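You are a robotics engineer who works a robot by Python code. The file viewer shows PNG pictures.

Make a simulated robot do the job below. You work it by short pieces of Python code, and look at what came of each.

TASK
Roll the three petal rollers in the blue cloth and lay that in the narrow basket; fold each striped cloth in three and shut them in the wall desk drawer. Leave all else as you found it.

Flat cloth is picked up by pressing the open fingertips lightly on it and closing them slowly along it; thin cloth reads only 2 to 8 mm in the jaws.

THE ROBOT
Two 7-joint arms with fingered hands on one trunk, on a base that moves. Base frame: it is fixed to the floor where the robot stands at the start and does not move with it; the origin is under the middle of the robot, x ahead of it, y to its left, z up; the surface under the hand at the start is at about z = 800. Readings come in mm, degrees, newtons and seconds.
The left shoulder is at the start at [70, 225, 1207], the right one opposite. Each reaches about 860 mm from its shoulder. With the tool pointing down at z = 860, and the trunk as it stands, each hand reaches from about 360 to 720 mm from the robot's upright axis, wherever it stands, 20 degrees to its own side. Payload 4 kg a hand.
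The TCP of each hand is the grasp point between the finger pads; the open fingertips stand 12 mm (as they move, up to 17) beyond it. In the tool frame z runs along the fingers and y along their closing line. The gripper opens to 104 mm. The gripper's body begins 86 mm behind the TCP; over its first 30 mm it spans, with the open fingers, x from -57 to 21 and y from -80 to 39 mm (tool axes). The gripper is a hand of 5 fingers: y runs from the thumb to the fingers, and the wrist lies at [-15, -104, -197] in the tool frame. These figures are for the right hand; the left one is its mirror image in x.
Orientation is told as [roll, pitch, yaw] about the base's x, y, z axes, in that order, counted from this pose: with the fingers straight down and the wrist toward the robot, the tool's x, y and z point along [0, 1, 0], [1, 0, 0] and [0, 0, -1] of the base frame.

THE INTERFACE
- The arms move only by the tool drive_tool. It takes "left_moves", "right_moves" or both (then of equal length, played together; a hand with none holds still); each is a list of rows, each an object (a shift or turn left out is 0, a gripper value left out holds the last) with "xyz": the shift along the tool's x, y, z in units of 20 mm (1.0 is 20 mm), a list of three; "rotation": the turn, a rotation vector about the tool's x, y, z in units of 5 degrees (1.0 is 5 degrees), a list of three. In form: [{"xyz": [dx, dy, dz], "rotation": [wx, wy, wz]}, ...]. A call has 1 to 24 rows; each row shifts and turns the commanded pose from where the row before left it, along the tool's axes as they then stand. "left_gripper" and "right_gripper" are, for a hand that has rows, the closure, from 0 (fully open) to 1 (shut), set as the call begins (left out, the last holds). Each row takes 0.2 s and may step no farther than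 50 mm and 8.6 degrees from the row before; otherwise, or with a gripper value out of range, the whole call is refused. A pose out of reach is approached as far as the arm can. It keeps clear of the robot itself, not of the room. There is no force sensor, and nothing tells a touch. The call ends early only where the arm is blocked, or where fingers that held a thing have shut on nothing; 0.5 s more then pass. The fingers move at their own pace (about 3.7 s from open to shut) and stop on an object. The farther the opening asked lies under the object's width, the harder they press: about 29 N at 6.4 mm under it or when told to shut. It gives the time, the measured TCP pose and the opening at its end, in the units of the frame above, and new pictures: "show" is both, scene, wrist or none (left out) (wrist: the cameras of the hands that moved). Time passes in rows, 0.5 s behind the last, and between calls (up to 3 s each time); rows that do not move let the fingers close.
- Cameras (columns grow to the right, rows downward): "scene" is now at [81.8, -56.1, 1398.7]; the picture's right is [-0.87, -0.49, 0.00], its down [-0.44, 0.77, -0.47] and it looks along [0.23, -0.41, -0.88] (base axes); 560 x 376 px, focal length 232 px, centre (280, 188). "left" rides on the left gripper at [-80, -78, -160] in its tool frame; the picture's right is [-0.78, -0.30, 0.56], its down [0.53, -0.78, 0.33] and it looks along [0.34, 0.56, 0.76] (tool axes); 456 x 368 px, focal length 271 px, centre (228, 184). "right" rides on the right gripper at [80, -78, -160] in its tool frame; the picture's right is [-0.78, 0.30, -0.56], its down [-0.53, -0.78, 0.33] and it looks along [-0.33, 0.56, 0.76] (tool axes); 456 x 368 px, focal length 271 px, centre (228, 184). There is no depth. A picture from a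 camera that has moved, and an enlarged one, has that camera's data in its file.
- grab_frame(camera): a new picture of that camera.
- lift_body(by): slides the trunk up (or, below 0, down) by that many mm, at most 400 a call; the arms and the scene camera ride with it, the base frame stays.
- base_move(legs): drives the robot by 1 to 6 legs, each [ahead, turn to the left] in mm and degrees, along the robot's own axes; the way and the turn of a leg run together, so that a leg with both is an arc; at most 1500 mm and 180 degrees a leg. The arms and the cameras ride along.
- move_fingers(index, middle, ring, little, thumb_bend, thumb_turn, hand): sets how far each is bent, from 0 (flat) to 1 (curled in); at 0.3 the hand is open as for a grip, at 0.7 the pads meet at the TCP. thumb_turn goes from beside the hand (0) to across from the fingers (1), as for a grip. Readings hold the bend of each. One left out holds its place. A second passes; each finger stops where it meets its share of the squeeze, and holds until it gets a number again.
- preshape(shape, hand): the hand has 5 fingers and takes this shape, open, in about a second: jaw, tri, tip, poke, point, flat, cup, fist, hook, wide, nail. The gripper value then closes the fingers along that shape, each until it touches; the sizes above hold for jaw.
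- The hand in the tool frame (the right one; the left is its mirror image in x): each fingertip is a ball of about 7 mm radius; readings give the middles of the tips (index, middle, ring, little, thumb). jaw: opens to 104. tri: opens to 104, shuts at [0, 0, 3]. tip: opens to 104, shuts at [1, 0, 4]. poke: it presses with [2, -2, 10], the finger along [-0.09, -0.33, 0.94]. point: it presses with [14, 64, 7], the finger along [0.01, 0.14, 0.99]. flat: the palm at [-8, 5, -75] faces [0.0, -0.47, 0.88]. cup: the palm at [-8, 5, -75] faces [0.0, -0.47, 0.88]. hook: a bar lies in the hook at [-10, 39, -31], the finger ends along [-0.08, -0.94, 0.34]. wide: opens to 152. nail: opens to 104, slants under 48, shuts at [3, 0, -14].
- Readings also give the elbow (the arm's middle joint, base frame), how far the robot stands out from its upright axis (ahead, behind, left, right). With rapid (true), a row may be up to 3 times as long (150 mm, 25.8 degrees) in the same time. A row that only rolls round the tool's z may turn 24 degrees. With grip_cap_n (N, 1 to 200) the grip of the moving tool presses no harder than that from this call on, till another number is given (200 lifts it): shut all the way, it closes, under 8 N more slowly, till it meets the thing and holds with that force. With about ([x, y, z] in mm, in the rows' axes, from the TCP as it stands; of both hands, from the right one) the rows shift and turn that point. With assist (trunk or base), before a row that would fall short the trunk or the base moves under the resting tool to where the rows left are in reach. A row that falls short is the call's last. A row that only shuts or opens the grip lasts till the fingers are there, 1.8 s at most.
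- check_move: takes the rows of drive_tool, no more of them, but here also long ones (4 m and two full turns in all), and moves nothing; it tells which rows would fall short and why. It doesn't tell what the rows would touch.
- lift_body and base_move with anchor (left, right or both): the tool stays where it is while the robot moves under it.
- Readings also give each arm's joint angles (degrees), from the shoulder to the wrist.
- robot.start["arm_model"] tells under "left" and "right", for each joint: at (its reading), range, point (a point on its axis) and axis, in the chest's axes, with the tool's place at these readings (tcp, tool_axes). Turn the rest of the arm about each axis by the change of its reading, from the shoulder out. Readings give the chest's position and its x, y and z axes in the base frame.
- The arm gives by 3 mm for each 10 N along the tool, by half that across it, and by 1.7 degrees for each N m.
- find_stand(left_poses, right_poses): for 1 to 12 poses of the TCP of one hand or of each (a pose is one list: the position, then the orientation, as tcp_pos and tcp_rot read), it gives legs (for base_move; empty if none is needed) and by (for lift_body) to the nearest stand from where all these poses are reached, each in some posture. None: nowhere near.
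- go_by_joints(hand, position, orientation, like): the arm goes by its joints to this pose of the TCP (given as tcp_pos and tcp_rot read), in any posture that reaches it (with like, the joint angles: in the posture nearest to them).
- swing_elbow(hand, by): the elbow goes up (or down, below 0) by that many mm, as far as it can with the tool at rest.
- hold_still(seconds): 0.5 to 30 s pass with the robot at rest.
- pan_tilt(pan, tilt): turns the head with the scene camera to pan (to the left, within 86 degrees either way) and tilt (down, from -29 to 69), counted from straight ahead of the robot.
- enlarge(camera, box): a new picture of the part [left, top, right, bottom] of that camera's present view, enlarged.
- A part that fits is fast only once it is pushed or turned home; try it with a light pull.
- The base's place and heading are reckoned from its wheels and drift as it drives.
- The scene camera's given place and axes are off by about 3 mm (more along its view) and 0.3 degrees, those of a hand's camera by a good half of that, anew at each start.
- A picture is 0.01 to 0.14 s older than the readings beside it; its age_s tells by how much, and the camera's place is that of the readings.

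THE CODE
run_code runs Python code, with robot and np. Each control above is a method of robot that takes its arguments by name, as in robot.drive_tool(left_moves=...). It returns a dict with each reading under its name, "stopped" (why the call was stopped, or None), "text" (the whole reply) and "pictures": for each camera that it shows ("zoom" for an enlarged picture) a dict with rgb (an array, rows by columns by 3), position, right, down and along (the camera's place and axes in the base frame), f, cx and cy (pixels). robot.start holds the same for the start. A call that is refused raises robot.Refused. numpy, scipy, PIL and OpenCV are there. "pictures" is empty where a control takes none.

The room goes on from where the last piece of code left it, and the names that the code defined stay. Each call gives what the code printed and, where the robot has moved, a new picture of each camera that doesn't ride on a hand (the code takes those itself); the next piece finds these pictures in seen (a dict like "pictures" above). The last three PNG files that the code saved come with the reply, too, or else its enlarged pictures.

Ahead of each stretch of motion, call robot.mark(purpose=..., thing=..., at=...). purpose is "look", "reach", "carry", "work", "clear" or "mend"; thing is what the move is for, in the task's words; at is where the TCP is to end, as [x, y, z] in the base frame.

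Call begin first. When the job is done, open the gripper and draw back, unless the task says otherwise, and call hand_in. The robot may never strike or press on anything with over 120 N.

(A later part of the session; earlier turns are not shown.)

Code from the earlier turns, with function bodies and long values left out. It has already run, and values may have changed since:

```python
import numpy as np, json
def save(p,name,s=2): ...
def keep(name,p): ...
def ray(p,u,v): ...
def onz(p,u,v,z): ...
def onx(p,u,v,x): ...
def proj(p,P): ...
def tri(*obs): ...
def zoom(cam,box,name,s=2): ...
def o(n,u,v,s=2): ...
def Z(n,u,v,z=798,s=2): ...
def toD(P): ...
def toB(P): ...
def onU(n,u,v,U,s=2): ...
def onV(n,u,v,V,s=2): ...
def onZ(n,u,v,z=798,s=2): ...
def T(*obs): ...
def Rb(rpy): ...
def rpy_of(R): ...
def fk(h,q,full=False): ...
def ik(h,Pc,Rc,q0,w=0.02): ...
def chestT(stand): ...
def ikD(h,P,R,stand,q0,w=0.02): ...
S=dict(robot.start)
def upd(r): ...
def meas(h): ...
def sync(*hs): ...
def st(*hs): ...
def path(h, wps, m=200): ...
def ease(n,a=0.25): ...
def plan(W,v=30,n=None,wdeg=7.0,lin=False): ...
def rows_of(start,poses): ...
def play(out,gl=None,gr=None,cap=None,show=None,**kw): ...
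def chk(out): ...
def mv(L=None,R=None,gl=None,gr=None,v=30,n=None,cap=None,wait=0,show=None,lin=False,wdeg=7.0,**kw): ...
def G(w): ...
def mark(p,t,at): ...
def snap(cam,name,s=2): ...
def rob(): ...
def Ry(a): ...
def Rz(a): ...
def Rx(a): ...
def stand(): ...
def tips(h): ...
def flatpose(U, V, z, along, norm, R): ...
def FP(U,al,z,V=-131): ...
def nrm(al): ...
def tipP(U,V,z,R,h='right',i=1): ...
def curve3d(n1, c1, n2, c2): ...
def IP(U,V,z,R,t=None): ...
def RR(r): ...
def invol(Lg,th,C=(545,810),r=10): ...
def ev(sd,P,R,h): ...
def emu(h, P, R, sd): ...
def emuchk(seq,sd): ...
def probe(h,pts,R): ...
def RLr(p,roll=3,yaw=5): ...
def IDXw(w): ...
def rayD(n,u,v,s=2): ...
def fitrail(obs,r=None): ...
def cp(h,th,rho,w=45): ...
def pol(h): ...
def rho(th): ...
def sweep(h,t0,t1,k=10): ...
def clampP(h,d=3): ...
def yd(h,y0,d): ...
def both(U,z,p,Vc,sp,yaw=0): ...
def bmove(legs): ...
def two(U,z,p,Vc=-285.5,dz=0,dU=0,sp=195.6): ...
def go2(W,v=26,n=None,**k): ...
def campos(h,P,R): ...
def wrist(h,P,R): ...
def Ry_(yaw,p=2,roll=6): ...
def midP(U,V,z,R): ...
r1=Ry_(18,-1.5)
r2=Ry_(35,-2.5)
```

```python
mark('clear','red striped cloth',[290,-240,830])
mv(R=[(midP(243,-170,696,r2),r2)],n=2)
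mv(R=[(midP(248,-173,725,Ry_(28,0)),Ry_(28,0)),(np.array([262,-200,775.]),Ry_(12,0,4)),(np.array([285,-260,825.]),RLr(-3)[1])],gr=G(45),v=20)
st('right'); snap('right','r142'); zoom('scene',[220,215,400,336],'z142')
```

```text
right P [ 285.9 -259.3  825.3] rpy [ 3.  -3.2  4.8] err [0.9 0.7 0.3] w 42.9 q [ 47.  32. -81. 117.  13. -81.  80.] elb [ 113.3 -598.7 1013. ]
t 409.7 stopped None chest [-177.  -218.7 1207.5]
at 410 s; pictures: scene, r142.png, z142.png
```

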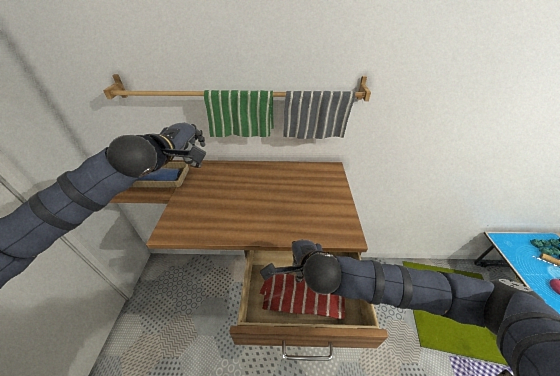

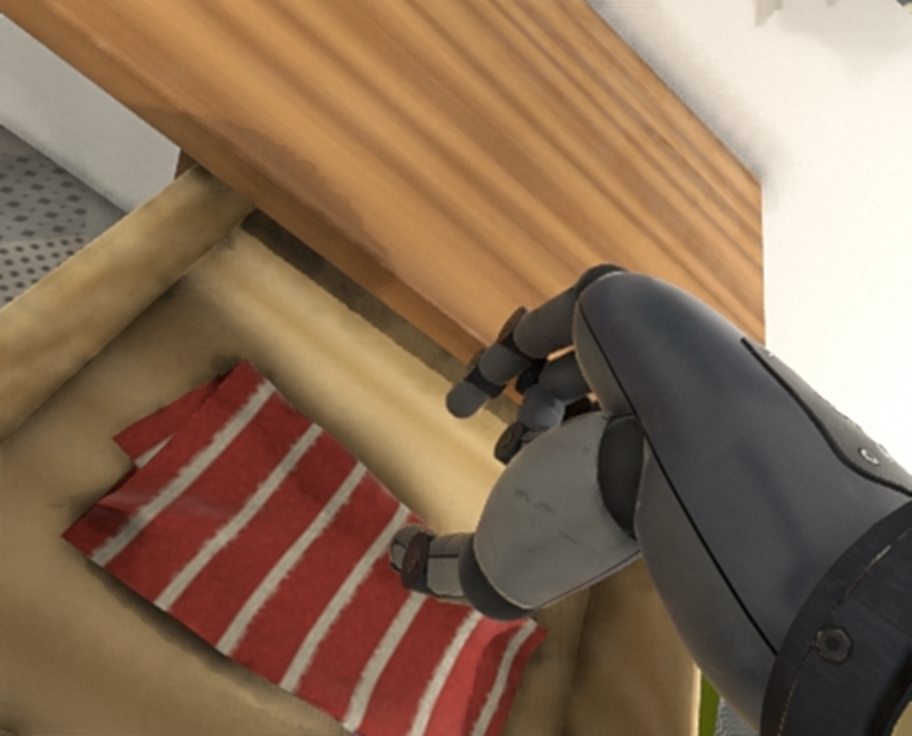

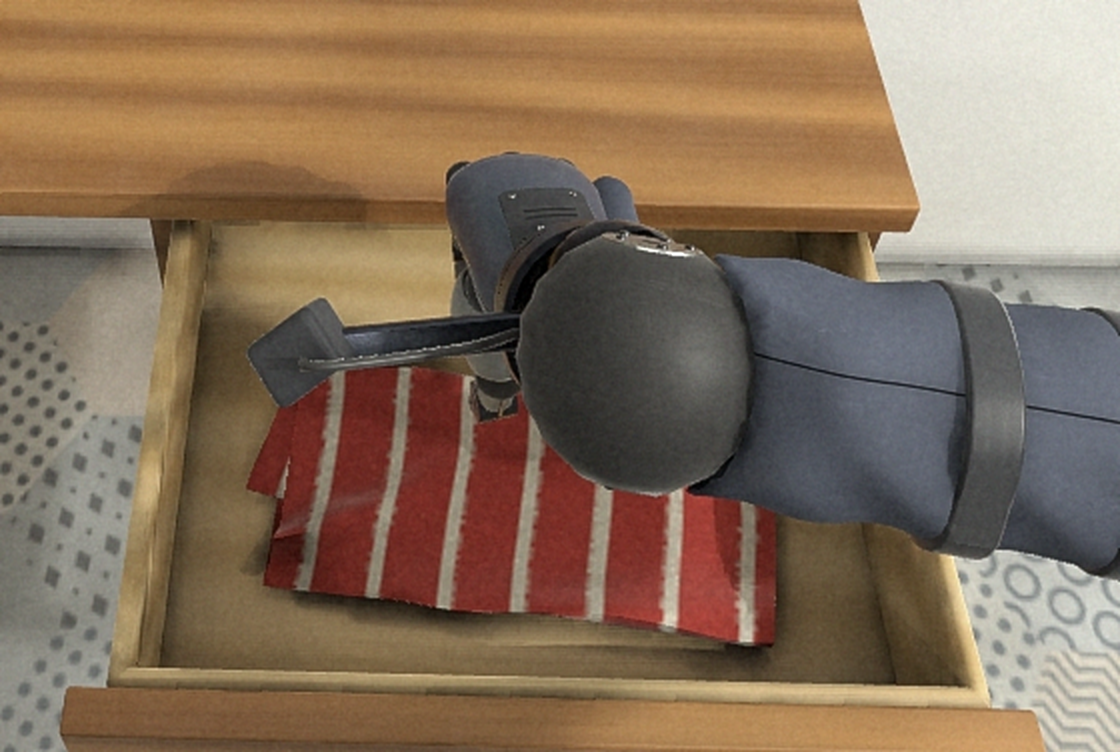

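```python
for nm,p,q in [('near L',(63,535),(265,585)),('inner',(113,439),(247,487)),('cross',(137,467),(283,499)),('bump',(105,498),(272,540))]:
    print(nm,T(o('r142',*p),o('z142',*q)),onZ('r142',*p,684).round(0))
print('far L',onZ('r142',246,360,692).round(0),'hem',onZ('r142',215,378,682).round(0),'top edge',onZ('r142',175,432,687).round(0),'near R',onZ('z142',774,645,684).round(0),'far R',onZ('r142',547,632,687).round(0))
zoom('right',[20,170,150,290],'r143')
```

```text
near L (array([ 233.5, -159.3,  676.7]), [1.0, 0.8]) [ 232. -161.  684.]
inner (array([ 280.4, -146.9,  677.3]), [1.3, 1.2]) [ 278. -149.  684.]
cross (array([ 272.9, -165.5,  682.5]), [0.5, 0.5]) [ 272. -166.  684.]
bump (array([ 255.6, -161.7,  674.6]), [1.6, 1.5]) [ 253. -164.  684.]
far L [ 349. -174.  692.] hem [ 335. -167.  682.] top edge [ 295. -170.  687.] near R [ 208. -401.  684.] far R [ 310. -424.  687.]
at 410 s; pictures: r143.png
```

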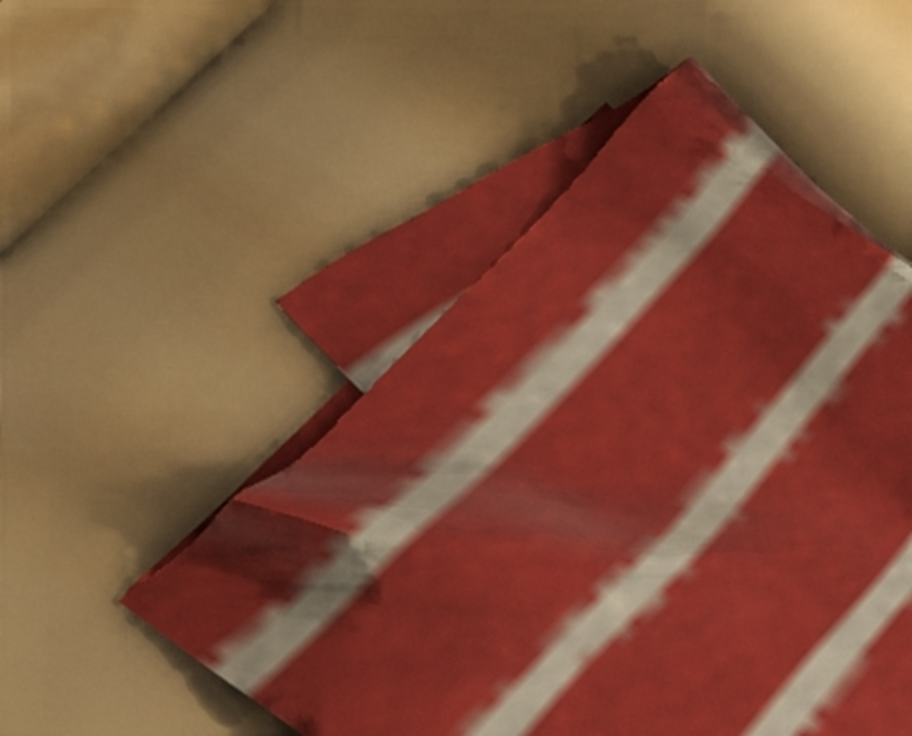

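```python
mark('mend','red striped cloth',[240,-165,690])
r1=Ry_(18,2.0)
mv(R=[(np.array([266,-190,765.]),Ry_(13,0,5)),(midP(260,-166,712,r1),r1),(midP(260,-165.5,685,r1),r1)],gr=G(37),v=24)
st('right'); print(tips('right').round(1)[[0,4]],S['right_fingertips'][0],S['right_fingertips'][4])
zoom('right',[140,140,330,320],'r144')
```

```text
right P [ 262.1 -164.2  693.3] rpy [ 6.2  1.4 18. ] err [1.9 1.6 4.8] w 38.3 q [ 41.  18. -88.  91.  10. -59.  75.] elb [ 107.4 -521.4  966. ]
t 412.2 stopped None chest [-178.  -219.  1207.5]
[[ 285.5 -155.9  689.1]
 [ 237.1 -171.2  690.8]] [0.3, 24.9, 3.6] [0.7, -25.9, 3.2]
at 412 s; pictures: scene, r144.png
```

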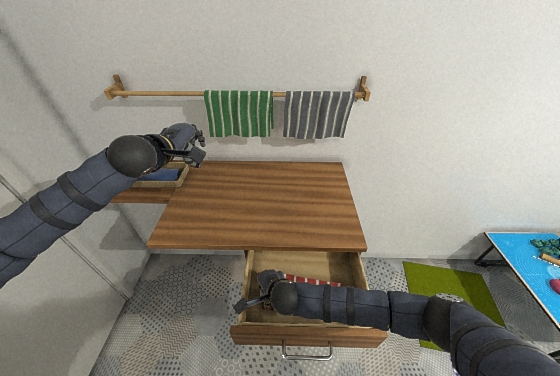

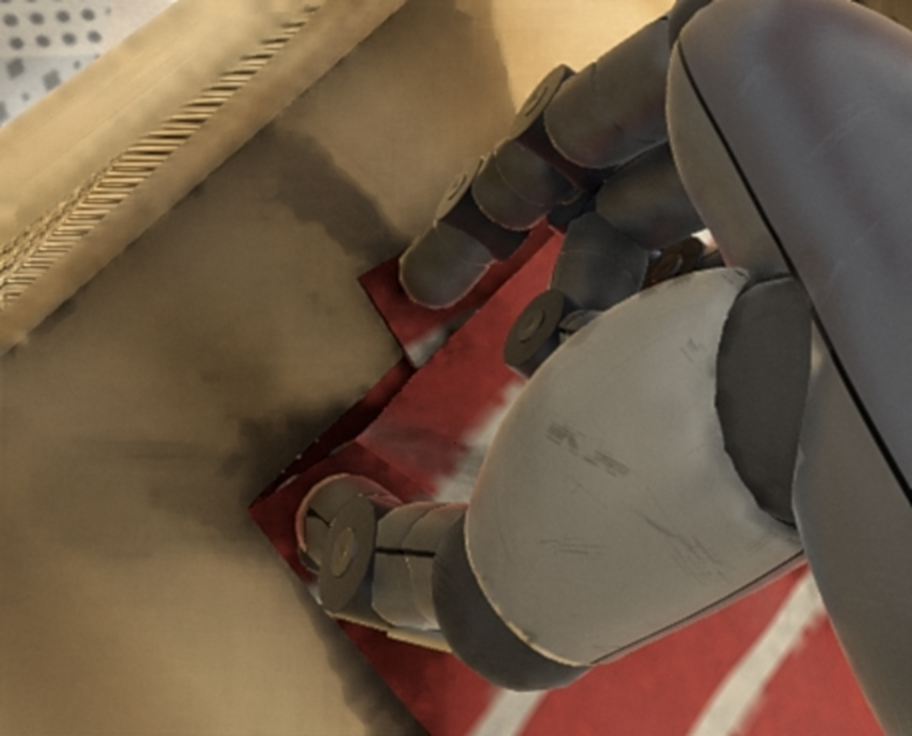

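```python
r2=Ry_(40,5.5)
mv(R=[(midP(239,-164,685.5,r2),r2)],gr=G(15),n=5,wait=1); st('right'); print(tips('right').round(1)[[0,4]])
zoom('right',[140,110,360,330],'r145')
```

```text
right P [ 240.9 -162.2  691.4] rpy [ 5.9  5.3 40.3] err [1.4 1.8 2.4] w 13.2 q [ 48.  20. -95.  91.  27. -48.  53.] elb [ 132.9 -532.   995. ]
t 413.9 stopped None chest [-177.4 -218.8 1207.4]
[[ 245.1 -156.2  688.5]
 [ 233.1 -167.   691.4]]
at 414 s; pictures: scene, r145.png
```

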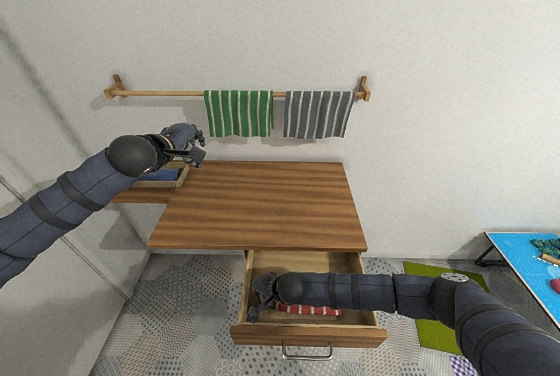

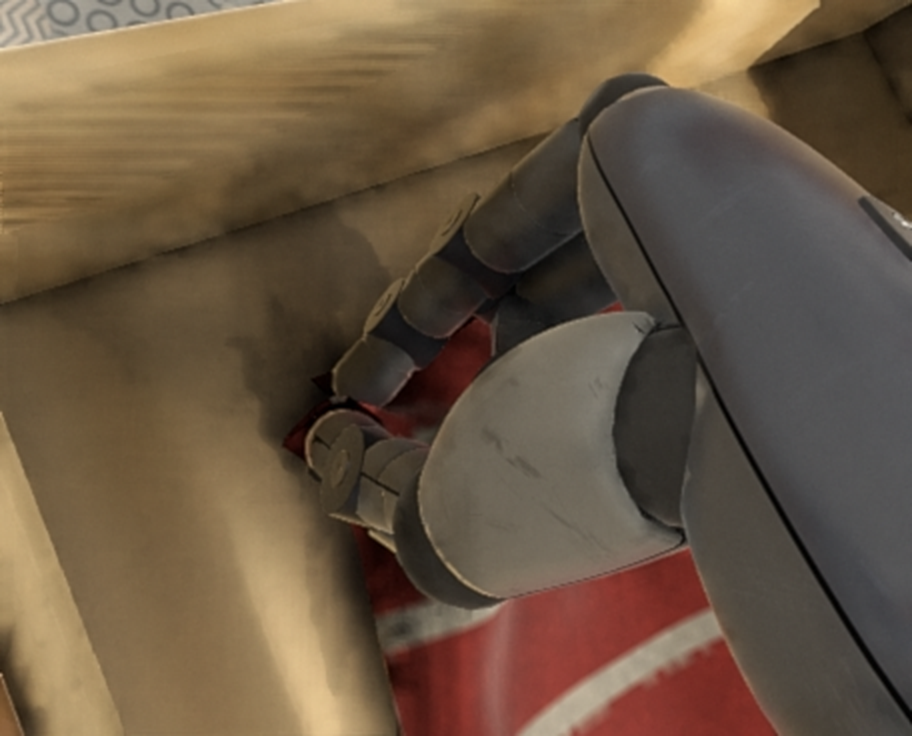

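```python
mark('clear','red striped cloth',[330,-230,900])
mv(R=[(midP(240,-163,694.5,r2),r2)],n=2)
mv(R=[(midP(241,-163,700,r2),r2)],gr=G(30),n=3)
mv(R=[(midP(248,-170,735,Ry_(30,2)),Ry_(30,2)),(np.array([268,-215,790.]),Ry_(12,0,4)),(np.array([310,-300,860.]),RLr(-5)[1])],gr=G(45),v=24)
st('right'); snap('right','r146'); zoom('scene',[220,215,400,336],'z146')
```

```text
right P [ 310.8 -298.3  860.2] rpy [ 3.1 -5.   4.8] err [0.8 1.7 0.2] w 45.6 q [ 52.  40. -79. 120.  18. -78.  78.] elb [ 112.6 -634.  1045. ]
t 418.7 stopped None chest [-177.  -218.8 1207. ]
at 419 s; pictures: scene, r146.png, z146.png
```

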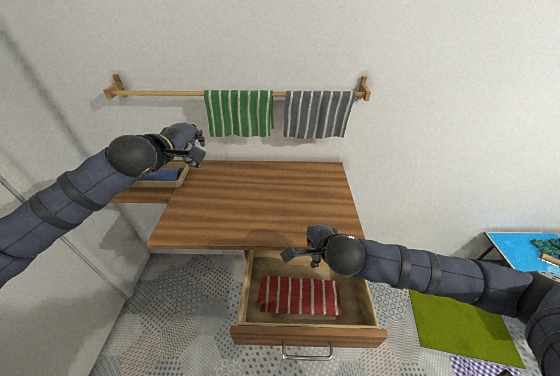

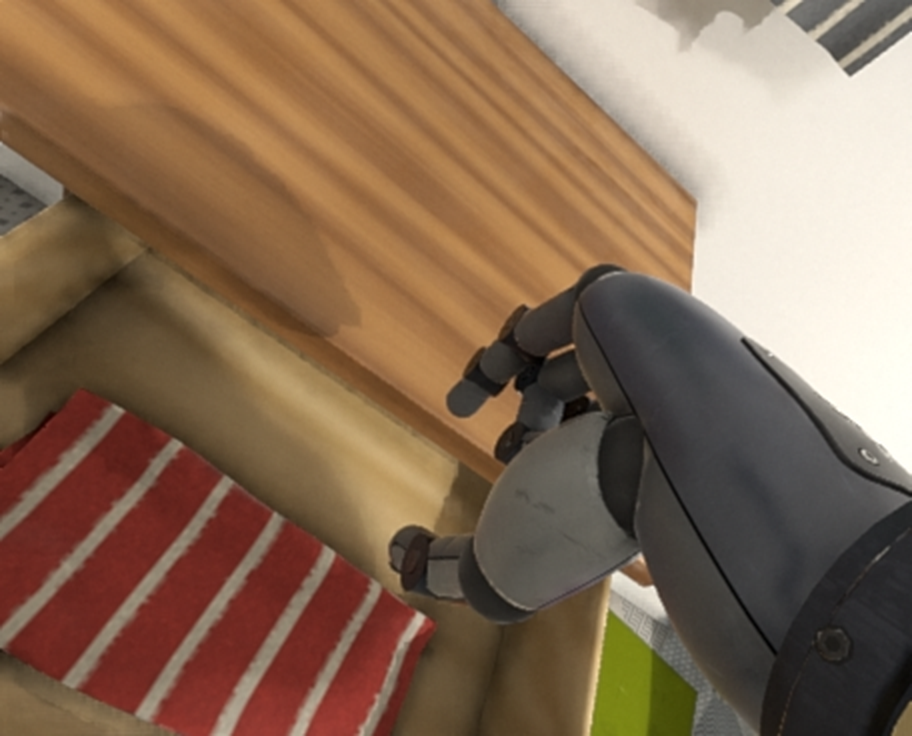

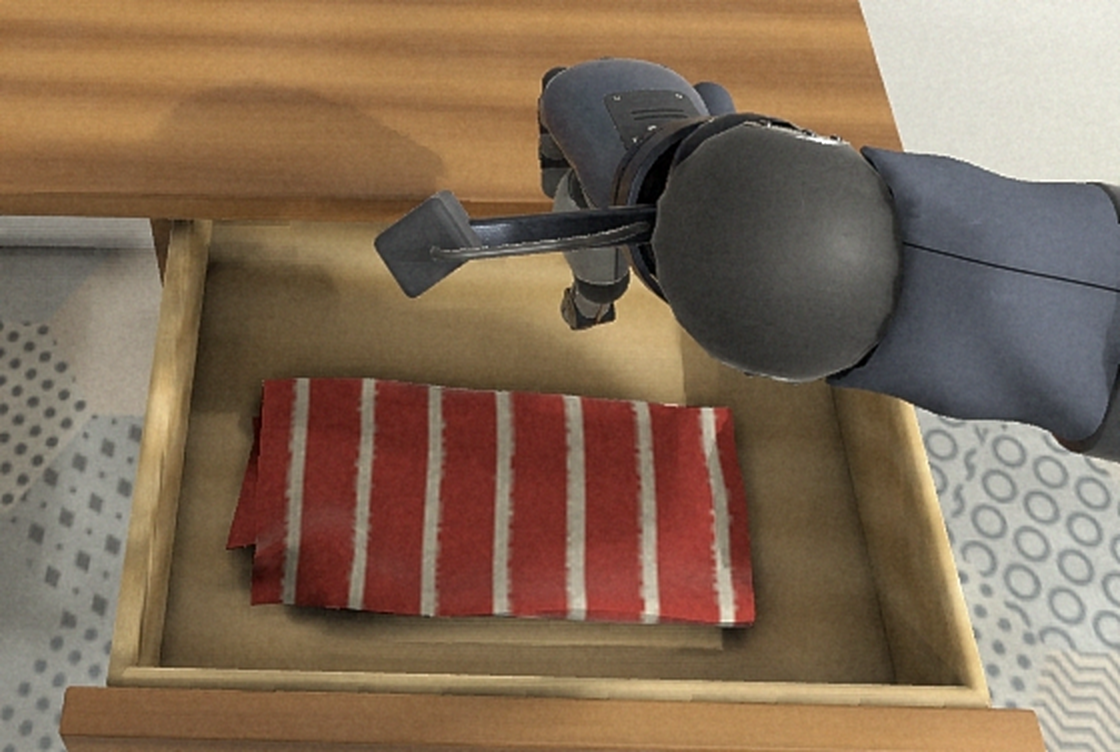

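```python
for nm,p,z in [('near L',(250,603),684),('inner',(227,548),682),('far L',(263,380),690),('near R',(754,626),684),('far R',(729,408),687),('far mid',(503,392),689),('near mid',(500,617),686)]:
    print(nm,onZ('z146',*p,z).round(0))
print(onZ('r146',80,388,690).round(0),onZ('r146',434,625,687).round(0))
zoom('scene',[250,268,300,322],'z147')
```

```text
near L [ 222. -152.  684.]
inner [ 249. -139.  682.]
far L [ 332. -151.  690.]
near R [ 216. -393.  684.]
far R [ 322. -398.  687.]
far mid [ 328. -279.  689.]
near mid [ 218. -272.  686.]
[ 331. -153.  690.] [ 319. -402.  687.]
at 419 s; pictures: z147.png
```

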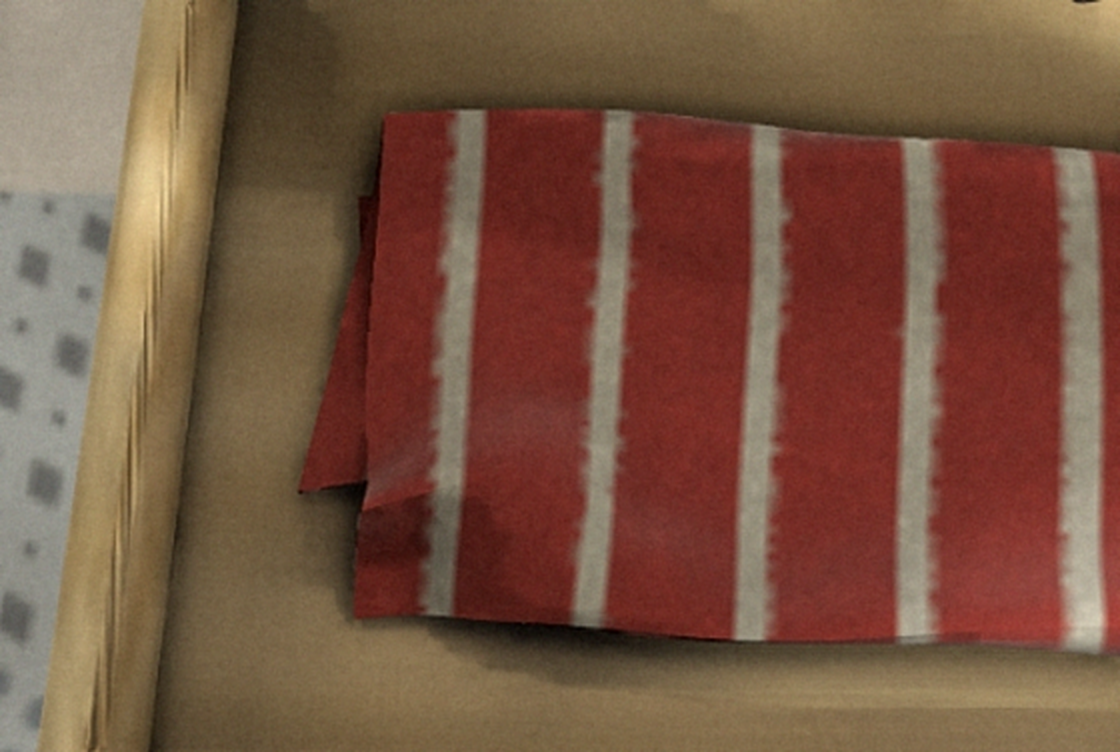

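```python
R2=(-63,-210,8,1207)
a,b=RLr(-35)
fl=emu('left',[655,42,1155],a,R2); fr=emu('right',[655,-150,1155],b,R2); print(fl[0].round(),fr[0].round())
wl=[fl]; wr=[(np.array([410,-290,970.]),RLr(-15)[1]),fr]
out=plan({'left':wl,'right':wr},v=44); t=chk(out)['text']; print(len(out['left']),t[:200])
print(min(np.linalg.norm(campos('left',*x)-campos('right',*y)) for x,y in zip(out['left'],out['right'])))
if 'short' not in t:
    mark('reach','green striped cloth',[755,-55,1135])
    play(out,gl=G(40),gr=G(40)); bmove([[115,7]]); st('left'); st('right')
    snap('scene','s148'); snap('left','l148'); snap('right','r148')
```

```text
[ 566.  -56. 1155.] [ 543. -247. 1155.]
11 every row is in reach
left fingertips at the last pose, as now bent (base frame): [[517.0, -295.0, 1168.0], [477.0, -254.0, 1191.0], [481.0, -237.0, 1194.0], [484.0, -225.0, 1199.0], [476.0, -268.0, 1
68.96032992238761
None [ -66.3 -211.3    7.6 1207.4]
left P [ 653.2   38.7 1155.2] rpy [ -3.6 -35.1  -3.2] err [ 0.9  1.  -0.6] w 41.9 q [ 71.  34. -51.  88.  34. -52.  38.] elb [ 217.9  228.4 1127. ]
t 423.2 stopped None chest [ -66.3 -211.3 1207.4]
right P [ 652.6 -152.3 1155.2] rpy [  3.6 -35.1   2.7] err [ 0.6  2.3 -0.2] w 40.5 q [ 81.  19. -69.  89.  14. -76.  69.] elb [ 359.  -469.6 1164. ]
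t 423.2 stopped None chest [ -66.3 -211.3 1207.4]
at 423 s; pictures: scene, s148.png, l148.png, r148.png
```

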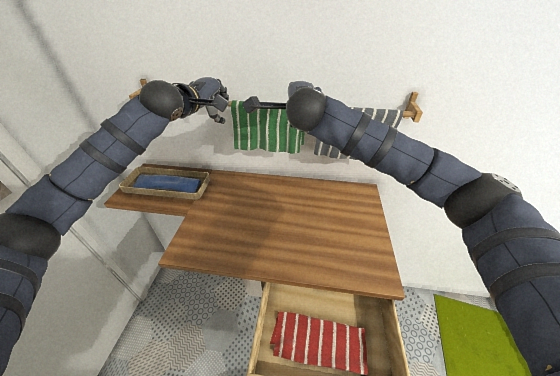

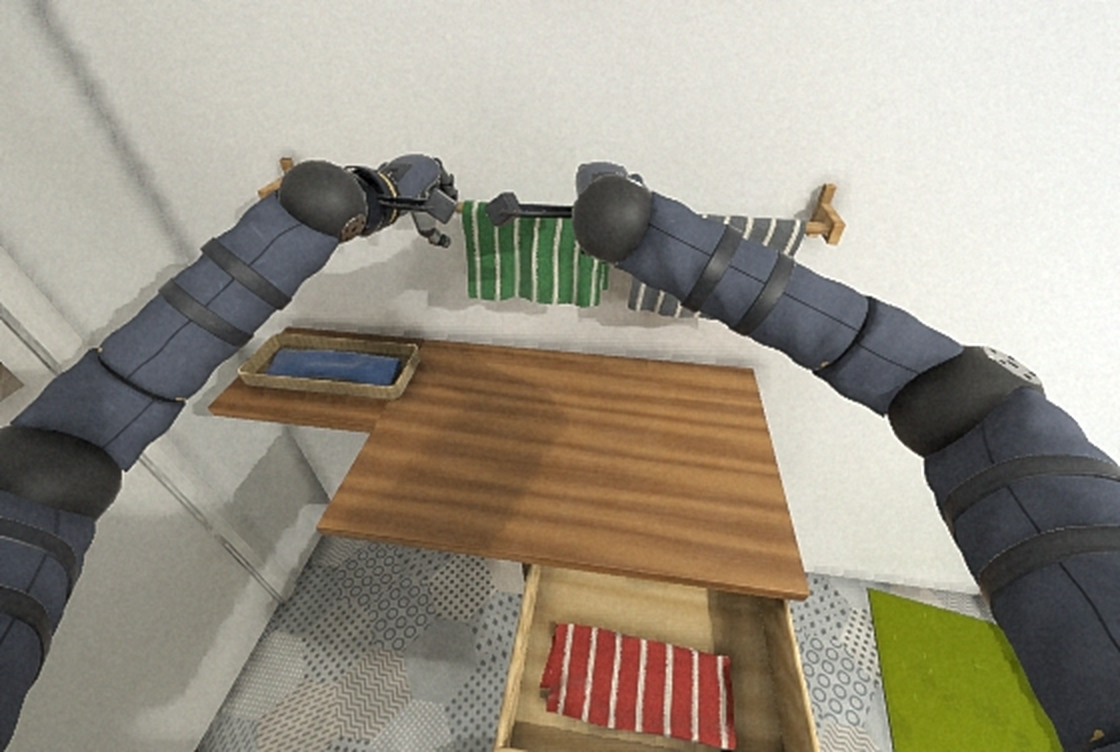

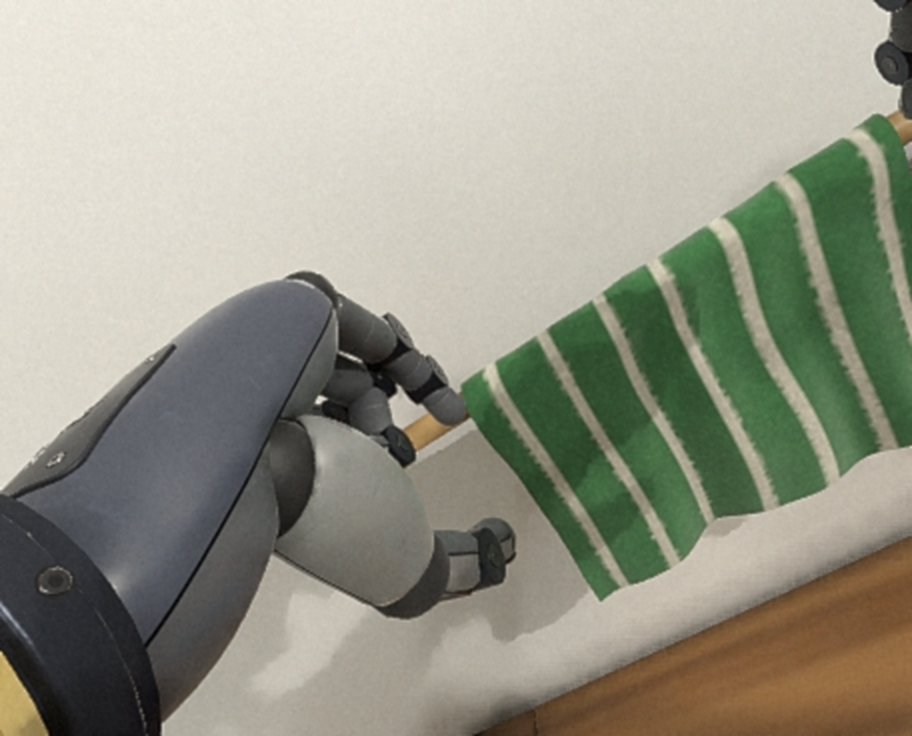

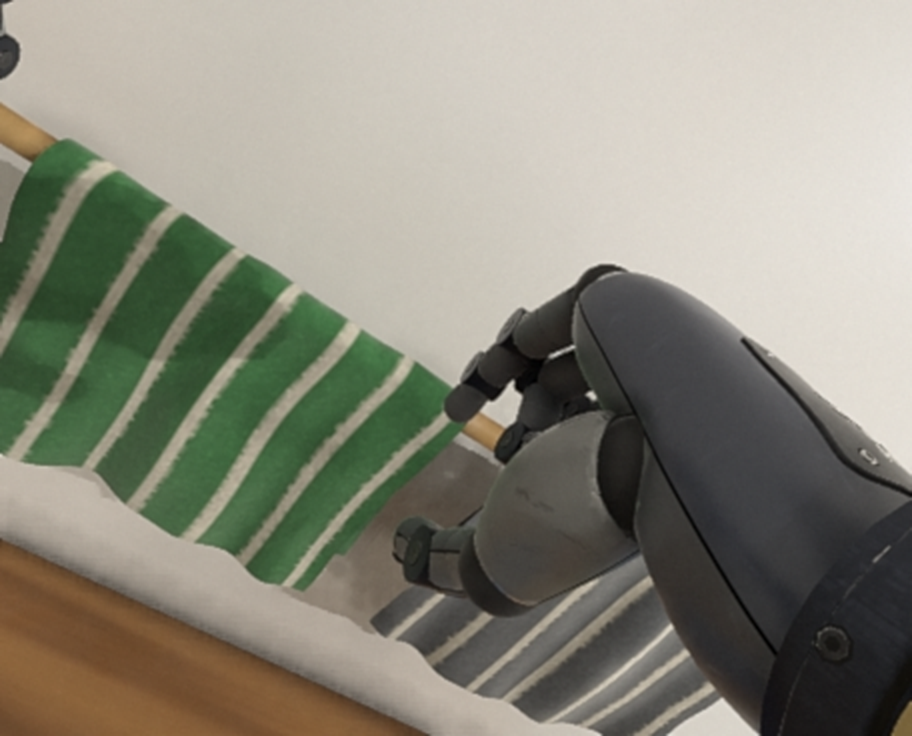

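```python
zoom('scene',[140,150,420,338],'z149')
print('R1: corner',onZ('s126',395,581,800).round(1),'seam',onZ('s126',455,469,800).round(1),'back R',onZ('s126',889,440,800).round(1),'edge',onZ('s126',900,730,800).round(1))
print('R2: corner',onZ('s148',316,527,800).round(1),'seam',onZ('s148',373,428,800).round(1),'back R',onZ('s148',753,369,800).round(1),'corner R',onZ('s148',809,594,800).round(1))
zoom('left',[190,175,270,240],'l149'); zoom('right',[200,180,280,245],'r149')
print('FL',T(o('l148',600,601),o('s148',470,297)),'FR',T(o('r148',303,590),o('s148',599,305)),'BR',T(o('r148',343,554),o('s148',606,288)))
```

```text
R1: corner [375.8 213.2 800. ] seam [567.  215.6 800. ] back R [ 830.5 -484.9  800. ] edge [ 381.7 -401.8  800. ]
R2: corner [374.6 213.  800. ] seam [570.8 213.3 800. ] back R [ 827.9 -487.7  800. ] corner R [ 371.3 -484.   800. ]
FL (array([744.9,  61.4, 977. ]), [0.5, 0.2]) FR (array([ 745.5, -168.3,  980.2]), [0.1, 0.0]) BR (array([ 758.9, -178. , 1006.9]), [0.1, 0.0])
at 423 s; pictures: z149.png, l149.png, r149.png
```

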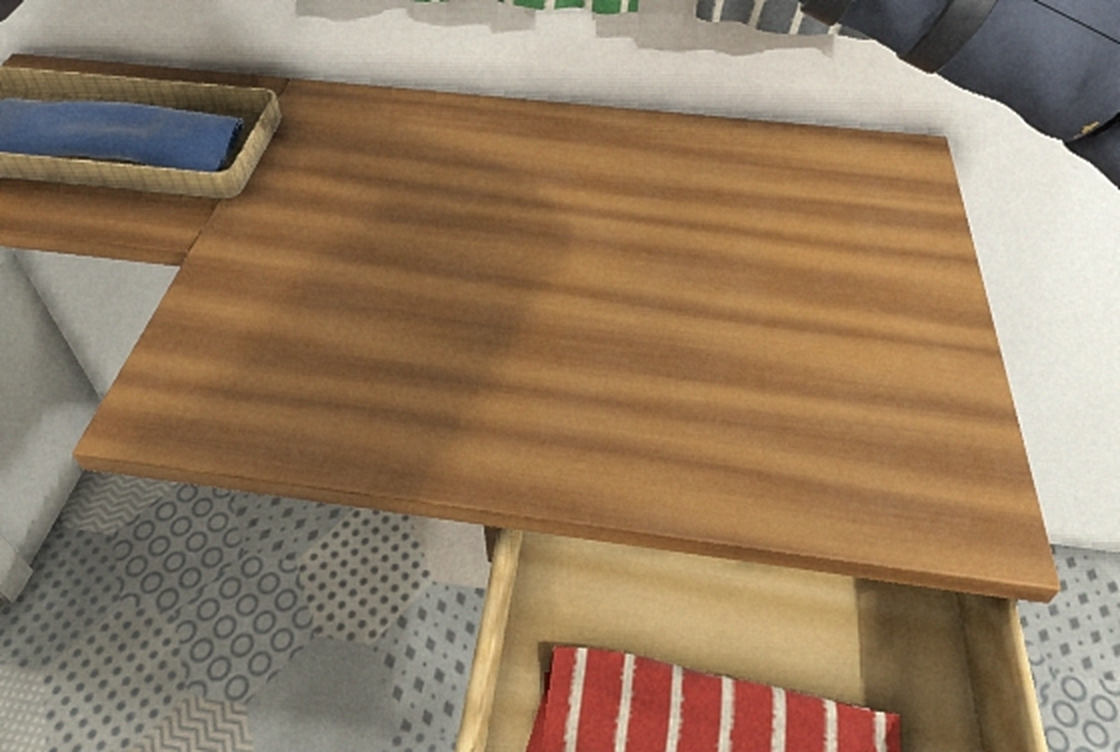

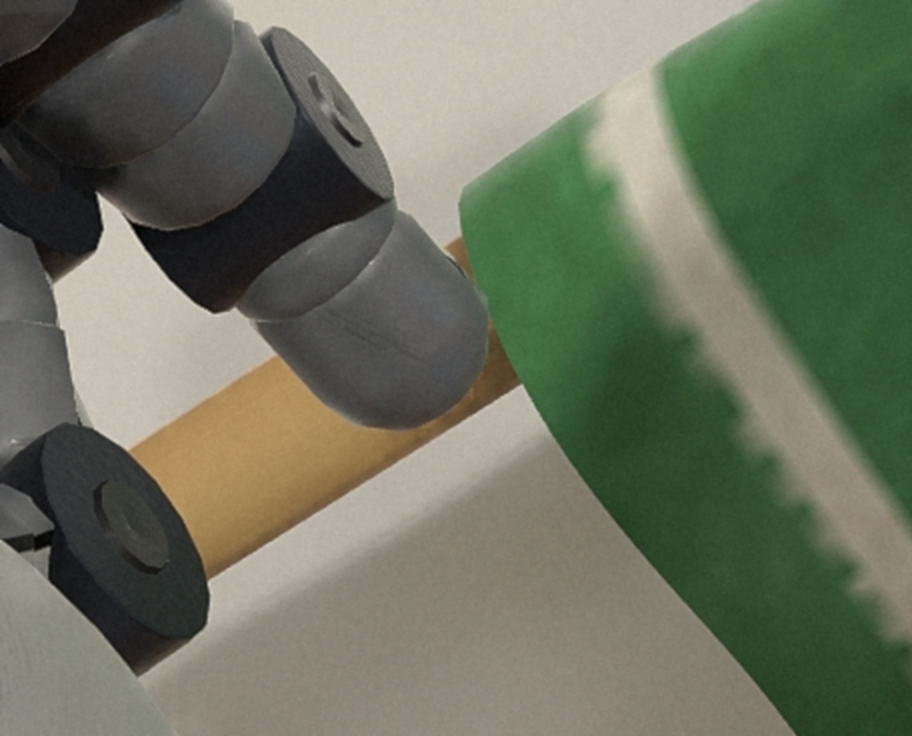

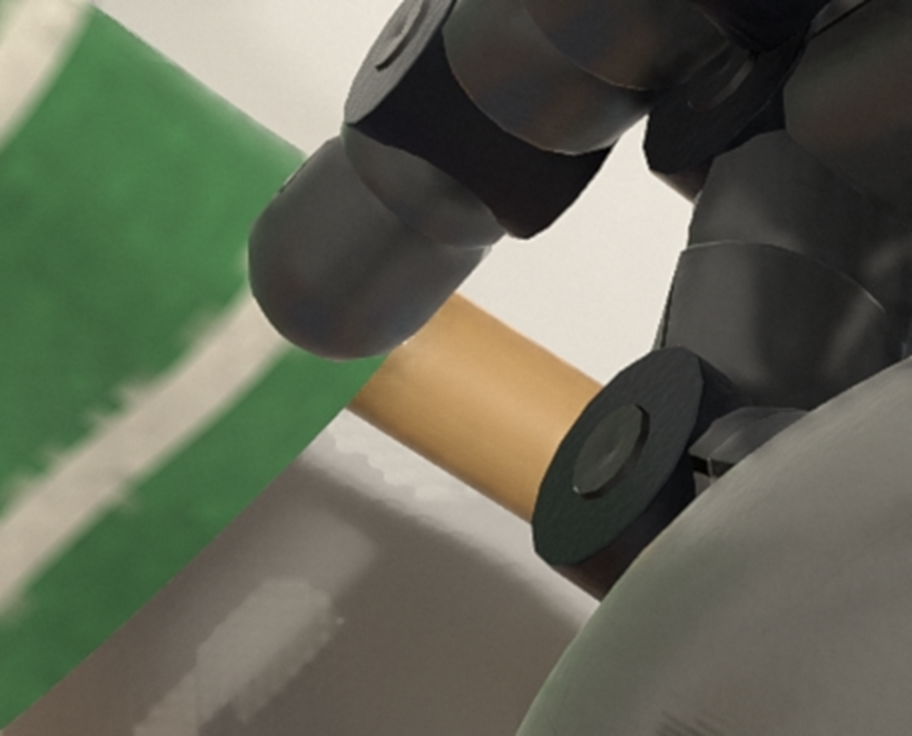

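```python
def railU(n,p,q,z=1130.3):
    return round((onZ(n,*p,z)[0]+onZ(n,*q,z)[0])/2,1)
print('R1',railU('l115',(400,343),(470,470)),railU('r115',(560,428),(490,553)))
print('R2',railU('l149',(200,408),(280,538)),railU('r149',(540,345),(470,484)))
print('edges',onU('l149',462,195,760).round(1),onU('l148',877,114,760).round(1),onU('r148',66,138,760).round(1),onU('r149',375,375,748).round(1),onU('l149',505,350,748).round(1))
print(onZ('z149',75,454,800).round(1),onZ('z149',1058,586,800).round(1),onZ('z149',946,137,800).round(1),onZ('z149',288,79,800).round(1))
```

```text
R1 761.6 760.0
R2 761.8 760.2
edges [ 760.    49.5 1142.5] [ 760.  -179.3 1142.1] [ 760.    48.7 1141.8] [ 748.  -182.9 1131.3] [ 748.    52.4 1131.6]
[374.9 210.8 800. ] [ 372.6 -484.3  800. ] [ 829.5 -488.   800. ] [832.2 213.7 800. ]
at 423 s; pictures: none, as the robot has not moved
```

```python
sync('left','right')
a,b=RLr(-35); RT={'left':a,'right':b}
RC={'left':(757.8,1130.3),'right':(757.5,1130.3)}; VV={'left':31,'right':-162}
def tp(h,th,rho,w=32):
    t=np.radians(th); return (IP(RC[h][0]-rho*np.sin(t),VV[h],RC[h][1]+rho*np.cos(t),RT[h],np.array([0,-(w/2+7),3.3])),RT[h])
def rho(th): return 14.4-1.2*abs(np.sin(np.radians(th-35)))
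def walk(h,t0,t1,t2,t3,w=32):
    s=[cp(h,t0,rho(t0),w)]*2+[cp(h,t,rho(t),w) for t in np.linspace(t0,t1,8)[1:]]+[cp(h,t1,rho(t1),w)]
    A=cp(h,t1,21,w); B=tp(h,t2,21,w)
    s+=[A,((A[0]+B[0])/2-1.0*RT[h][:,2],RT[h]),B,tp(h,t2,rho(t2),w),tp(h,t2,rho(t2),w)]+[tp(h,t,rho(t),w) for t in np.linspace(t2,t3,6)[1:]]
    return s
def approach(h,t0,w=32): return [cp(h,10,36,w),cp(h,-40,28,w),cp(h,t0+8,22,w)]
out=plan({'left':approach('left',-78),'right':approach('right',-88)},v=22); t=chk(out)['text']; print(len(out['left']),t[:100])
if 'short' not in t:
    play(out,gl=G(32),gr=G(32)); st('left'); st('right'); print(pol('left'),pol('right'),tips('left')[4].round(1),tips('right')[4].round(1))
    snap('left','l150'); snap('right','r150'); zoom('scene',[205,85,335,172],'z150')
```

```text
8 every row is in reach
left fingertips at the last pose, as now bent (base frame): [[728.0, -289.0, 1
left P [ 757.9   32.9 1126.1] rpy [ -3.6 -35.1  -3.2] err [ 0.2  0.7 -1.3] w 30.0 q [ 77.  18. -54.  53.  40. -37.  23.] elb [ 271.3  150.3 1147. ]
t 425.3 stopped None chest [ -65.4 -210.9 1207.3]
right P [ 759.3 -162.5 1123.6] rpy [  3.6 -35.1   2.8] err [ 0.9  0.7 -0.1] w 30.5 q [ 81.  12. -69.  60.  15. -55.  64.] elb [ 361.7 -429.  1165. ]
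t 425.3 stopped None chest [ -65.4 -210.9 1207.3]
(np.float64(-73.4), np.float64(22.1), np.float64(30.7)) (np.float64(-83.7), np.float64(22.1), np.float64(-160.9)) [ 740.2   33.  1110.1] [ 741.8 -163.2 1107.1]
at 426 s; pictures: scene, l150.png, r150.png, z150.png
```

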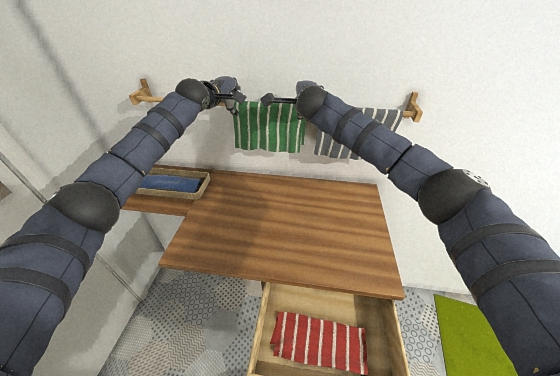

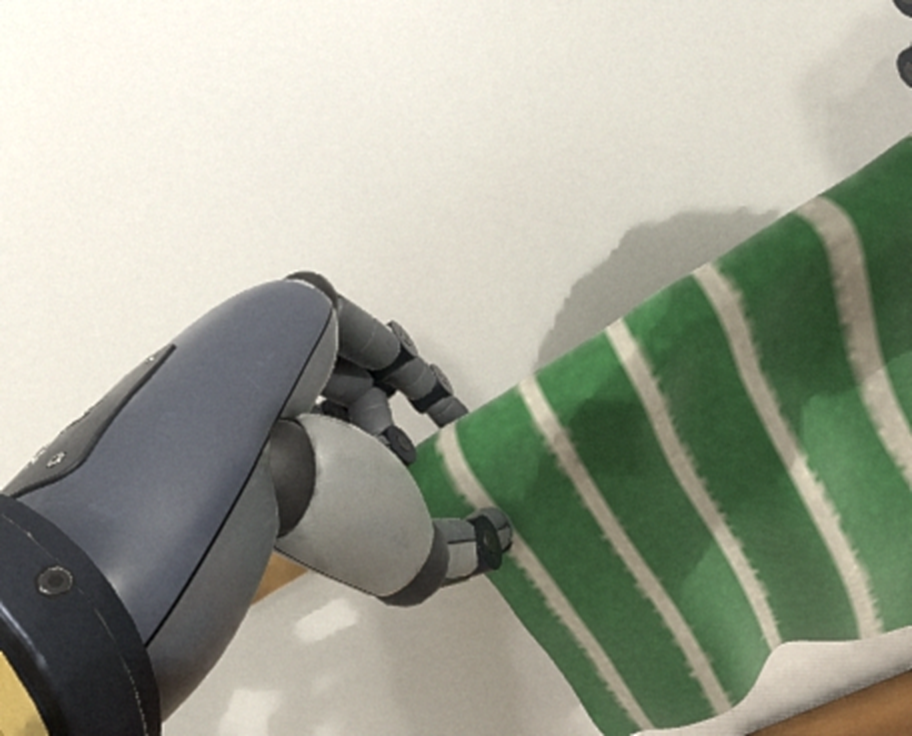

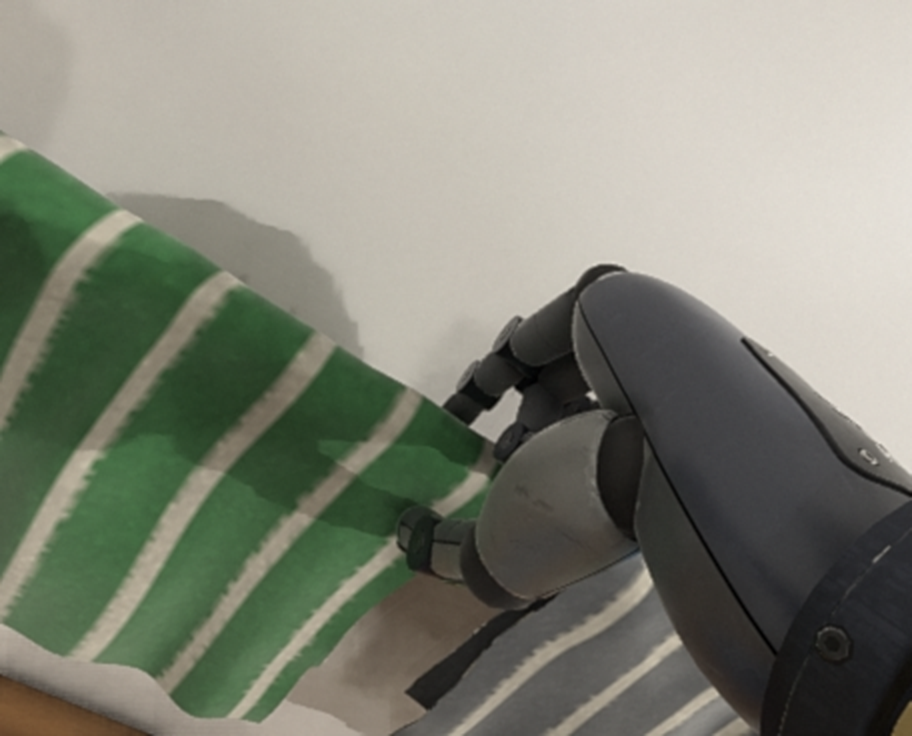

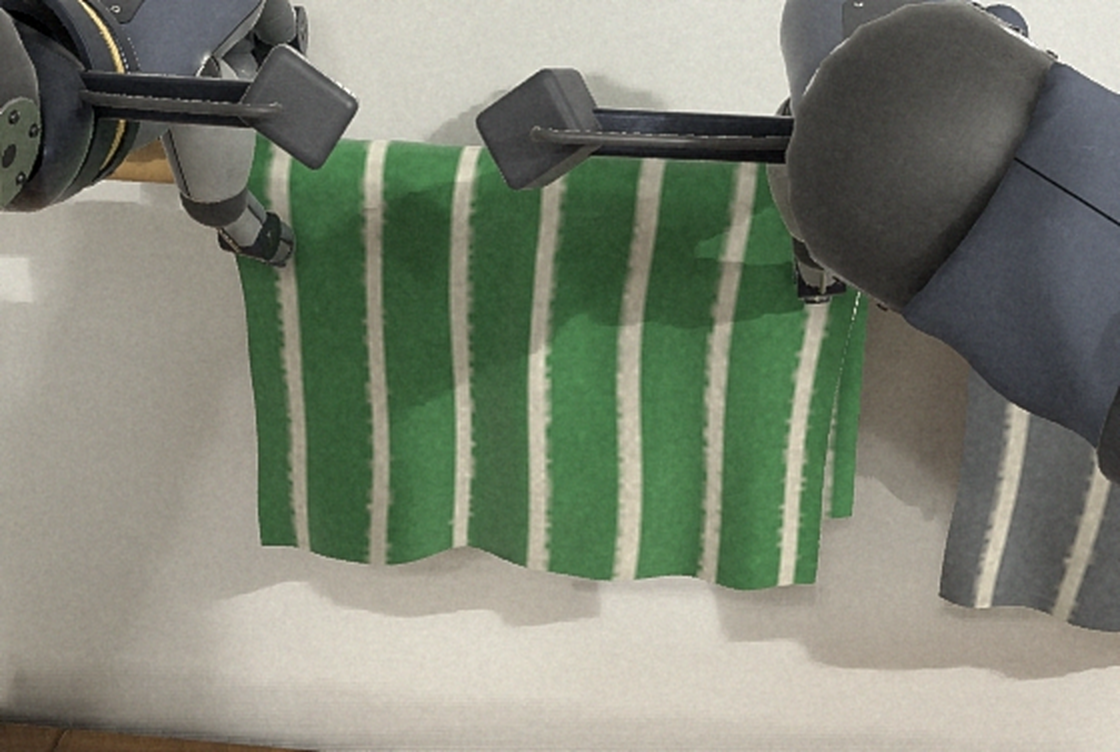

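```python
print('BR',T(o('r150',323,664),o('r148',343,554)),T(o('r150',323,664),o('z150',853,517)))
print('FR',T(o('r150',262,721),o('r148',303,590)),T(o('r150',262,721),o('z150',816,582)))
print('FL',T(o('l150',603,735),o('z150',261,545)))
```

```text
BR (array([ 773.5, -183.8,  994.5]), [1.1, 0.8]) (array([ 769.9, -182.1,  997.7]), [1.9, 1.9])
FR (array([ 756.6, -172.2,  968.7]), [0.7, 0.5]) (array([ 750.2, -169.3,  977.9]), [1.1, 1.1])
FL (array([760.9,  66.6, 968. ]), [1.1, 1.3])
at 426 s; pictures: none, as the robot has not moved
```

```python
mark('work','green striped cloth',yd('left',0,1)[0])
sl=walk('left',-78,8,55,122,30.5); sr=walk('right',-86,8,55,122,30.5); print(len(sl))
play({'left':sl,'right':sr})
print(tips('left')[4].round(1),tips('right')[4].round(1))
mv(L=[yd('left',0,0.5)],R=[yd('right',0,0.5)],gl=1,gr=1,cap=12,n=4,wait=1)
st('left'); st('right'); print(tips('left').round(1)[[0,4]],tips('right').round(1)[[0,4]])
snap('left','l151'); snap('right','r151'); zoom('scene',[205,85,335,172],'z151')
```

```text
20
[ 744.1   30.7 1122.4] [ 742.7 -160.2 1120.6]
left P [ 757.7   31.3 1134.7] rpy [ -3.6 -35.3  -3.1] err [ 2.2 -0.1  1.1] w 11.6 q [ 78.  18. -54.  54.  40. -37.  24.] elb [ 272.2  150.8 1151. ]
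t 431.9 stopped None chest [ -64.8 -211.  1206.6]
right P [ 757.5 -162.3 1134.3] rpy [  3.7 -35.3   2.6] err [2.3 0.  0.7] w 10.5 q [ 82.  12. -69.  61.  16. -56.  63.] elb [ 362.2 -429.9 1170. ]
t 431.9 stopped None chest [ -64.8 -211.  1206.6]
[[ 770.1   30.8 1137.5]
 [ 745.3   31.9 1123.6]] [[ 770.  -160.5 1137.4]
 [ 744.8 -162.9 1121.1]]
at 433 s; pictures: scene, l151.png, r151.png, z151.png
```

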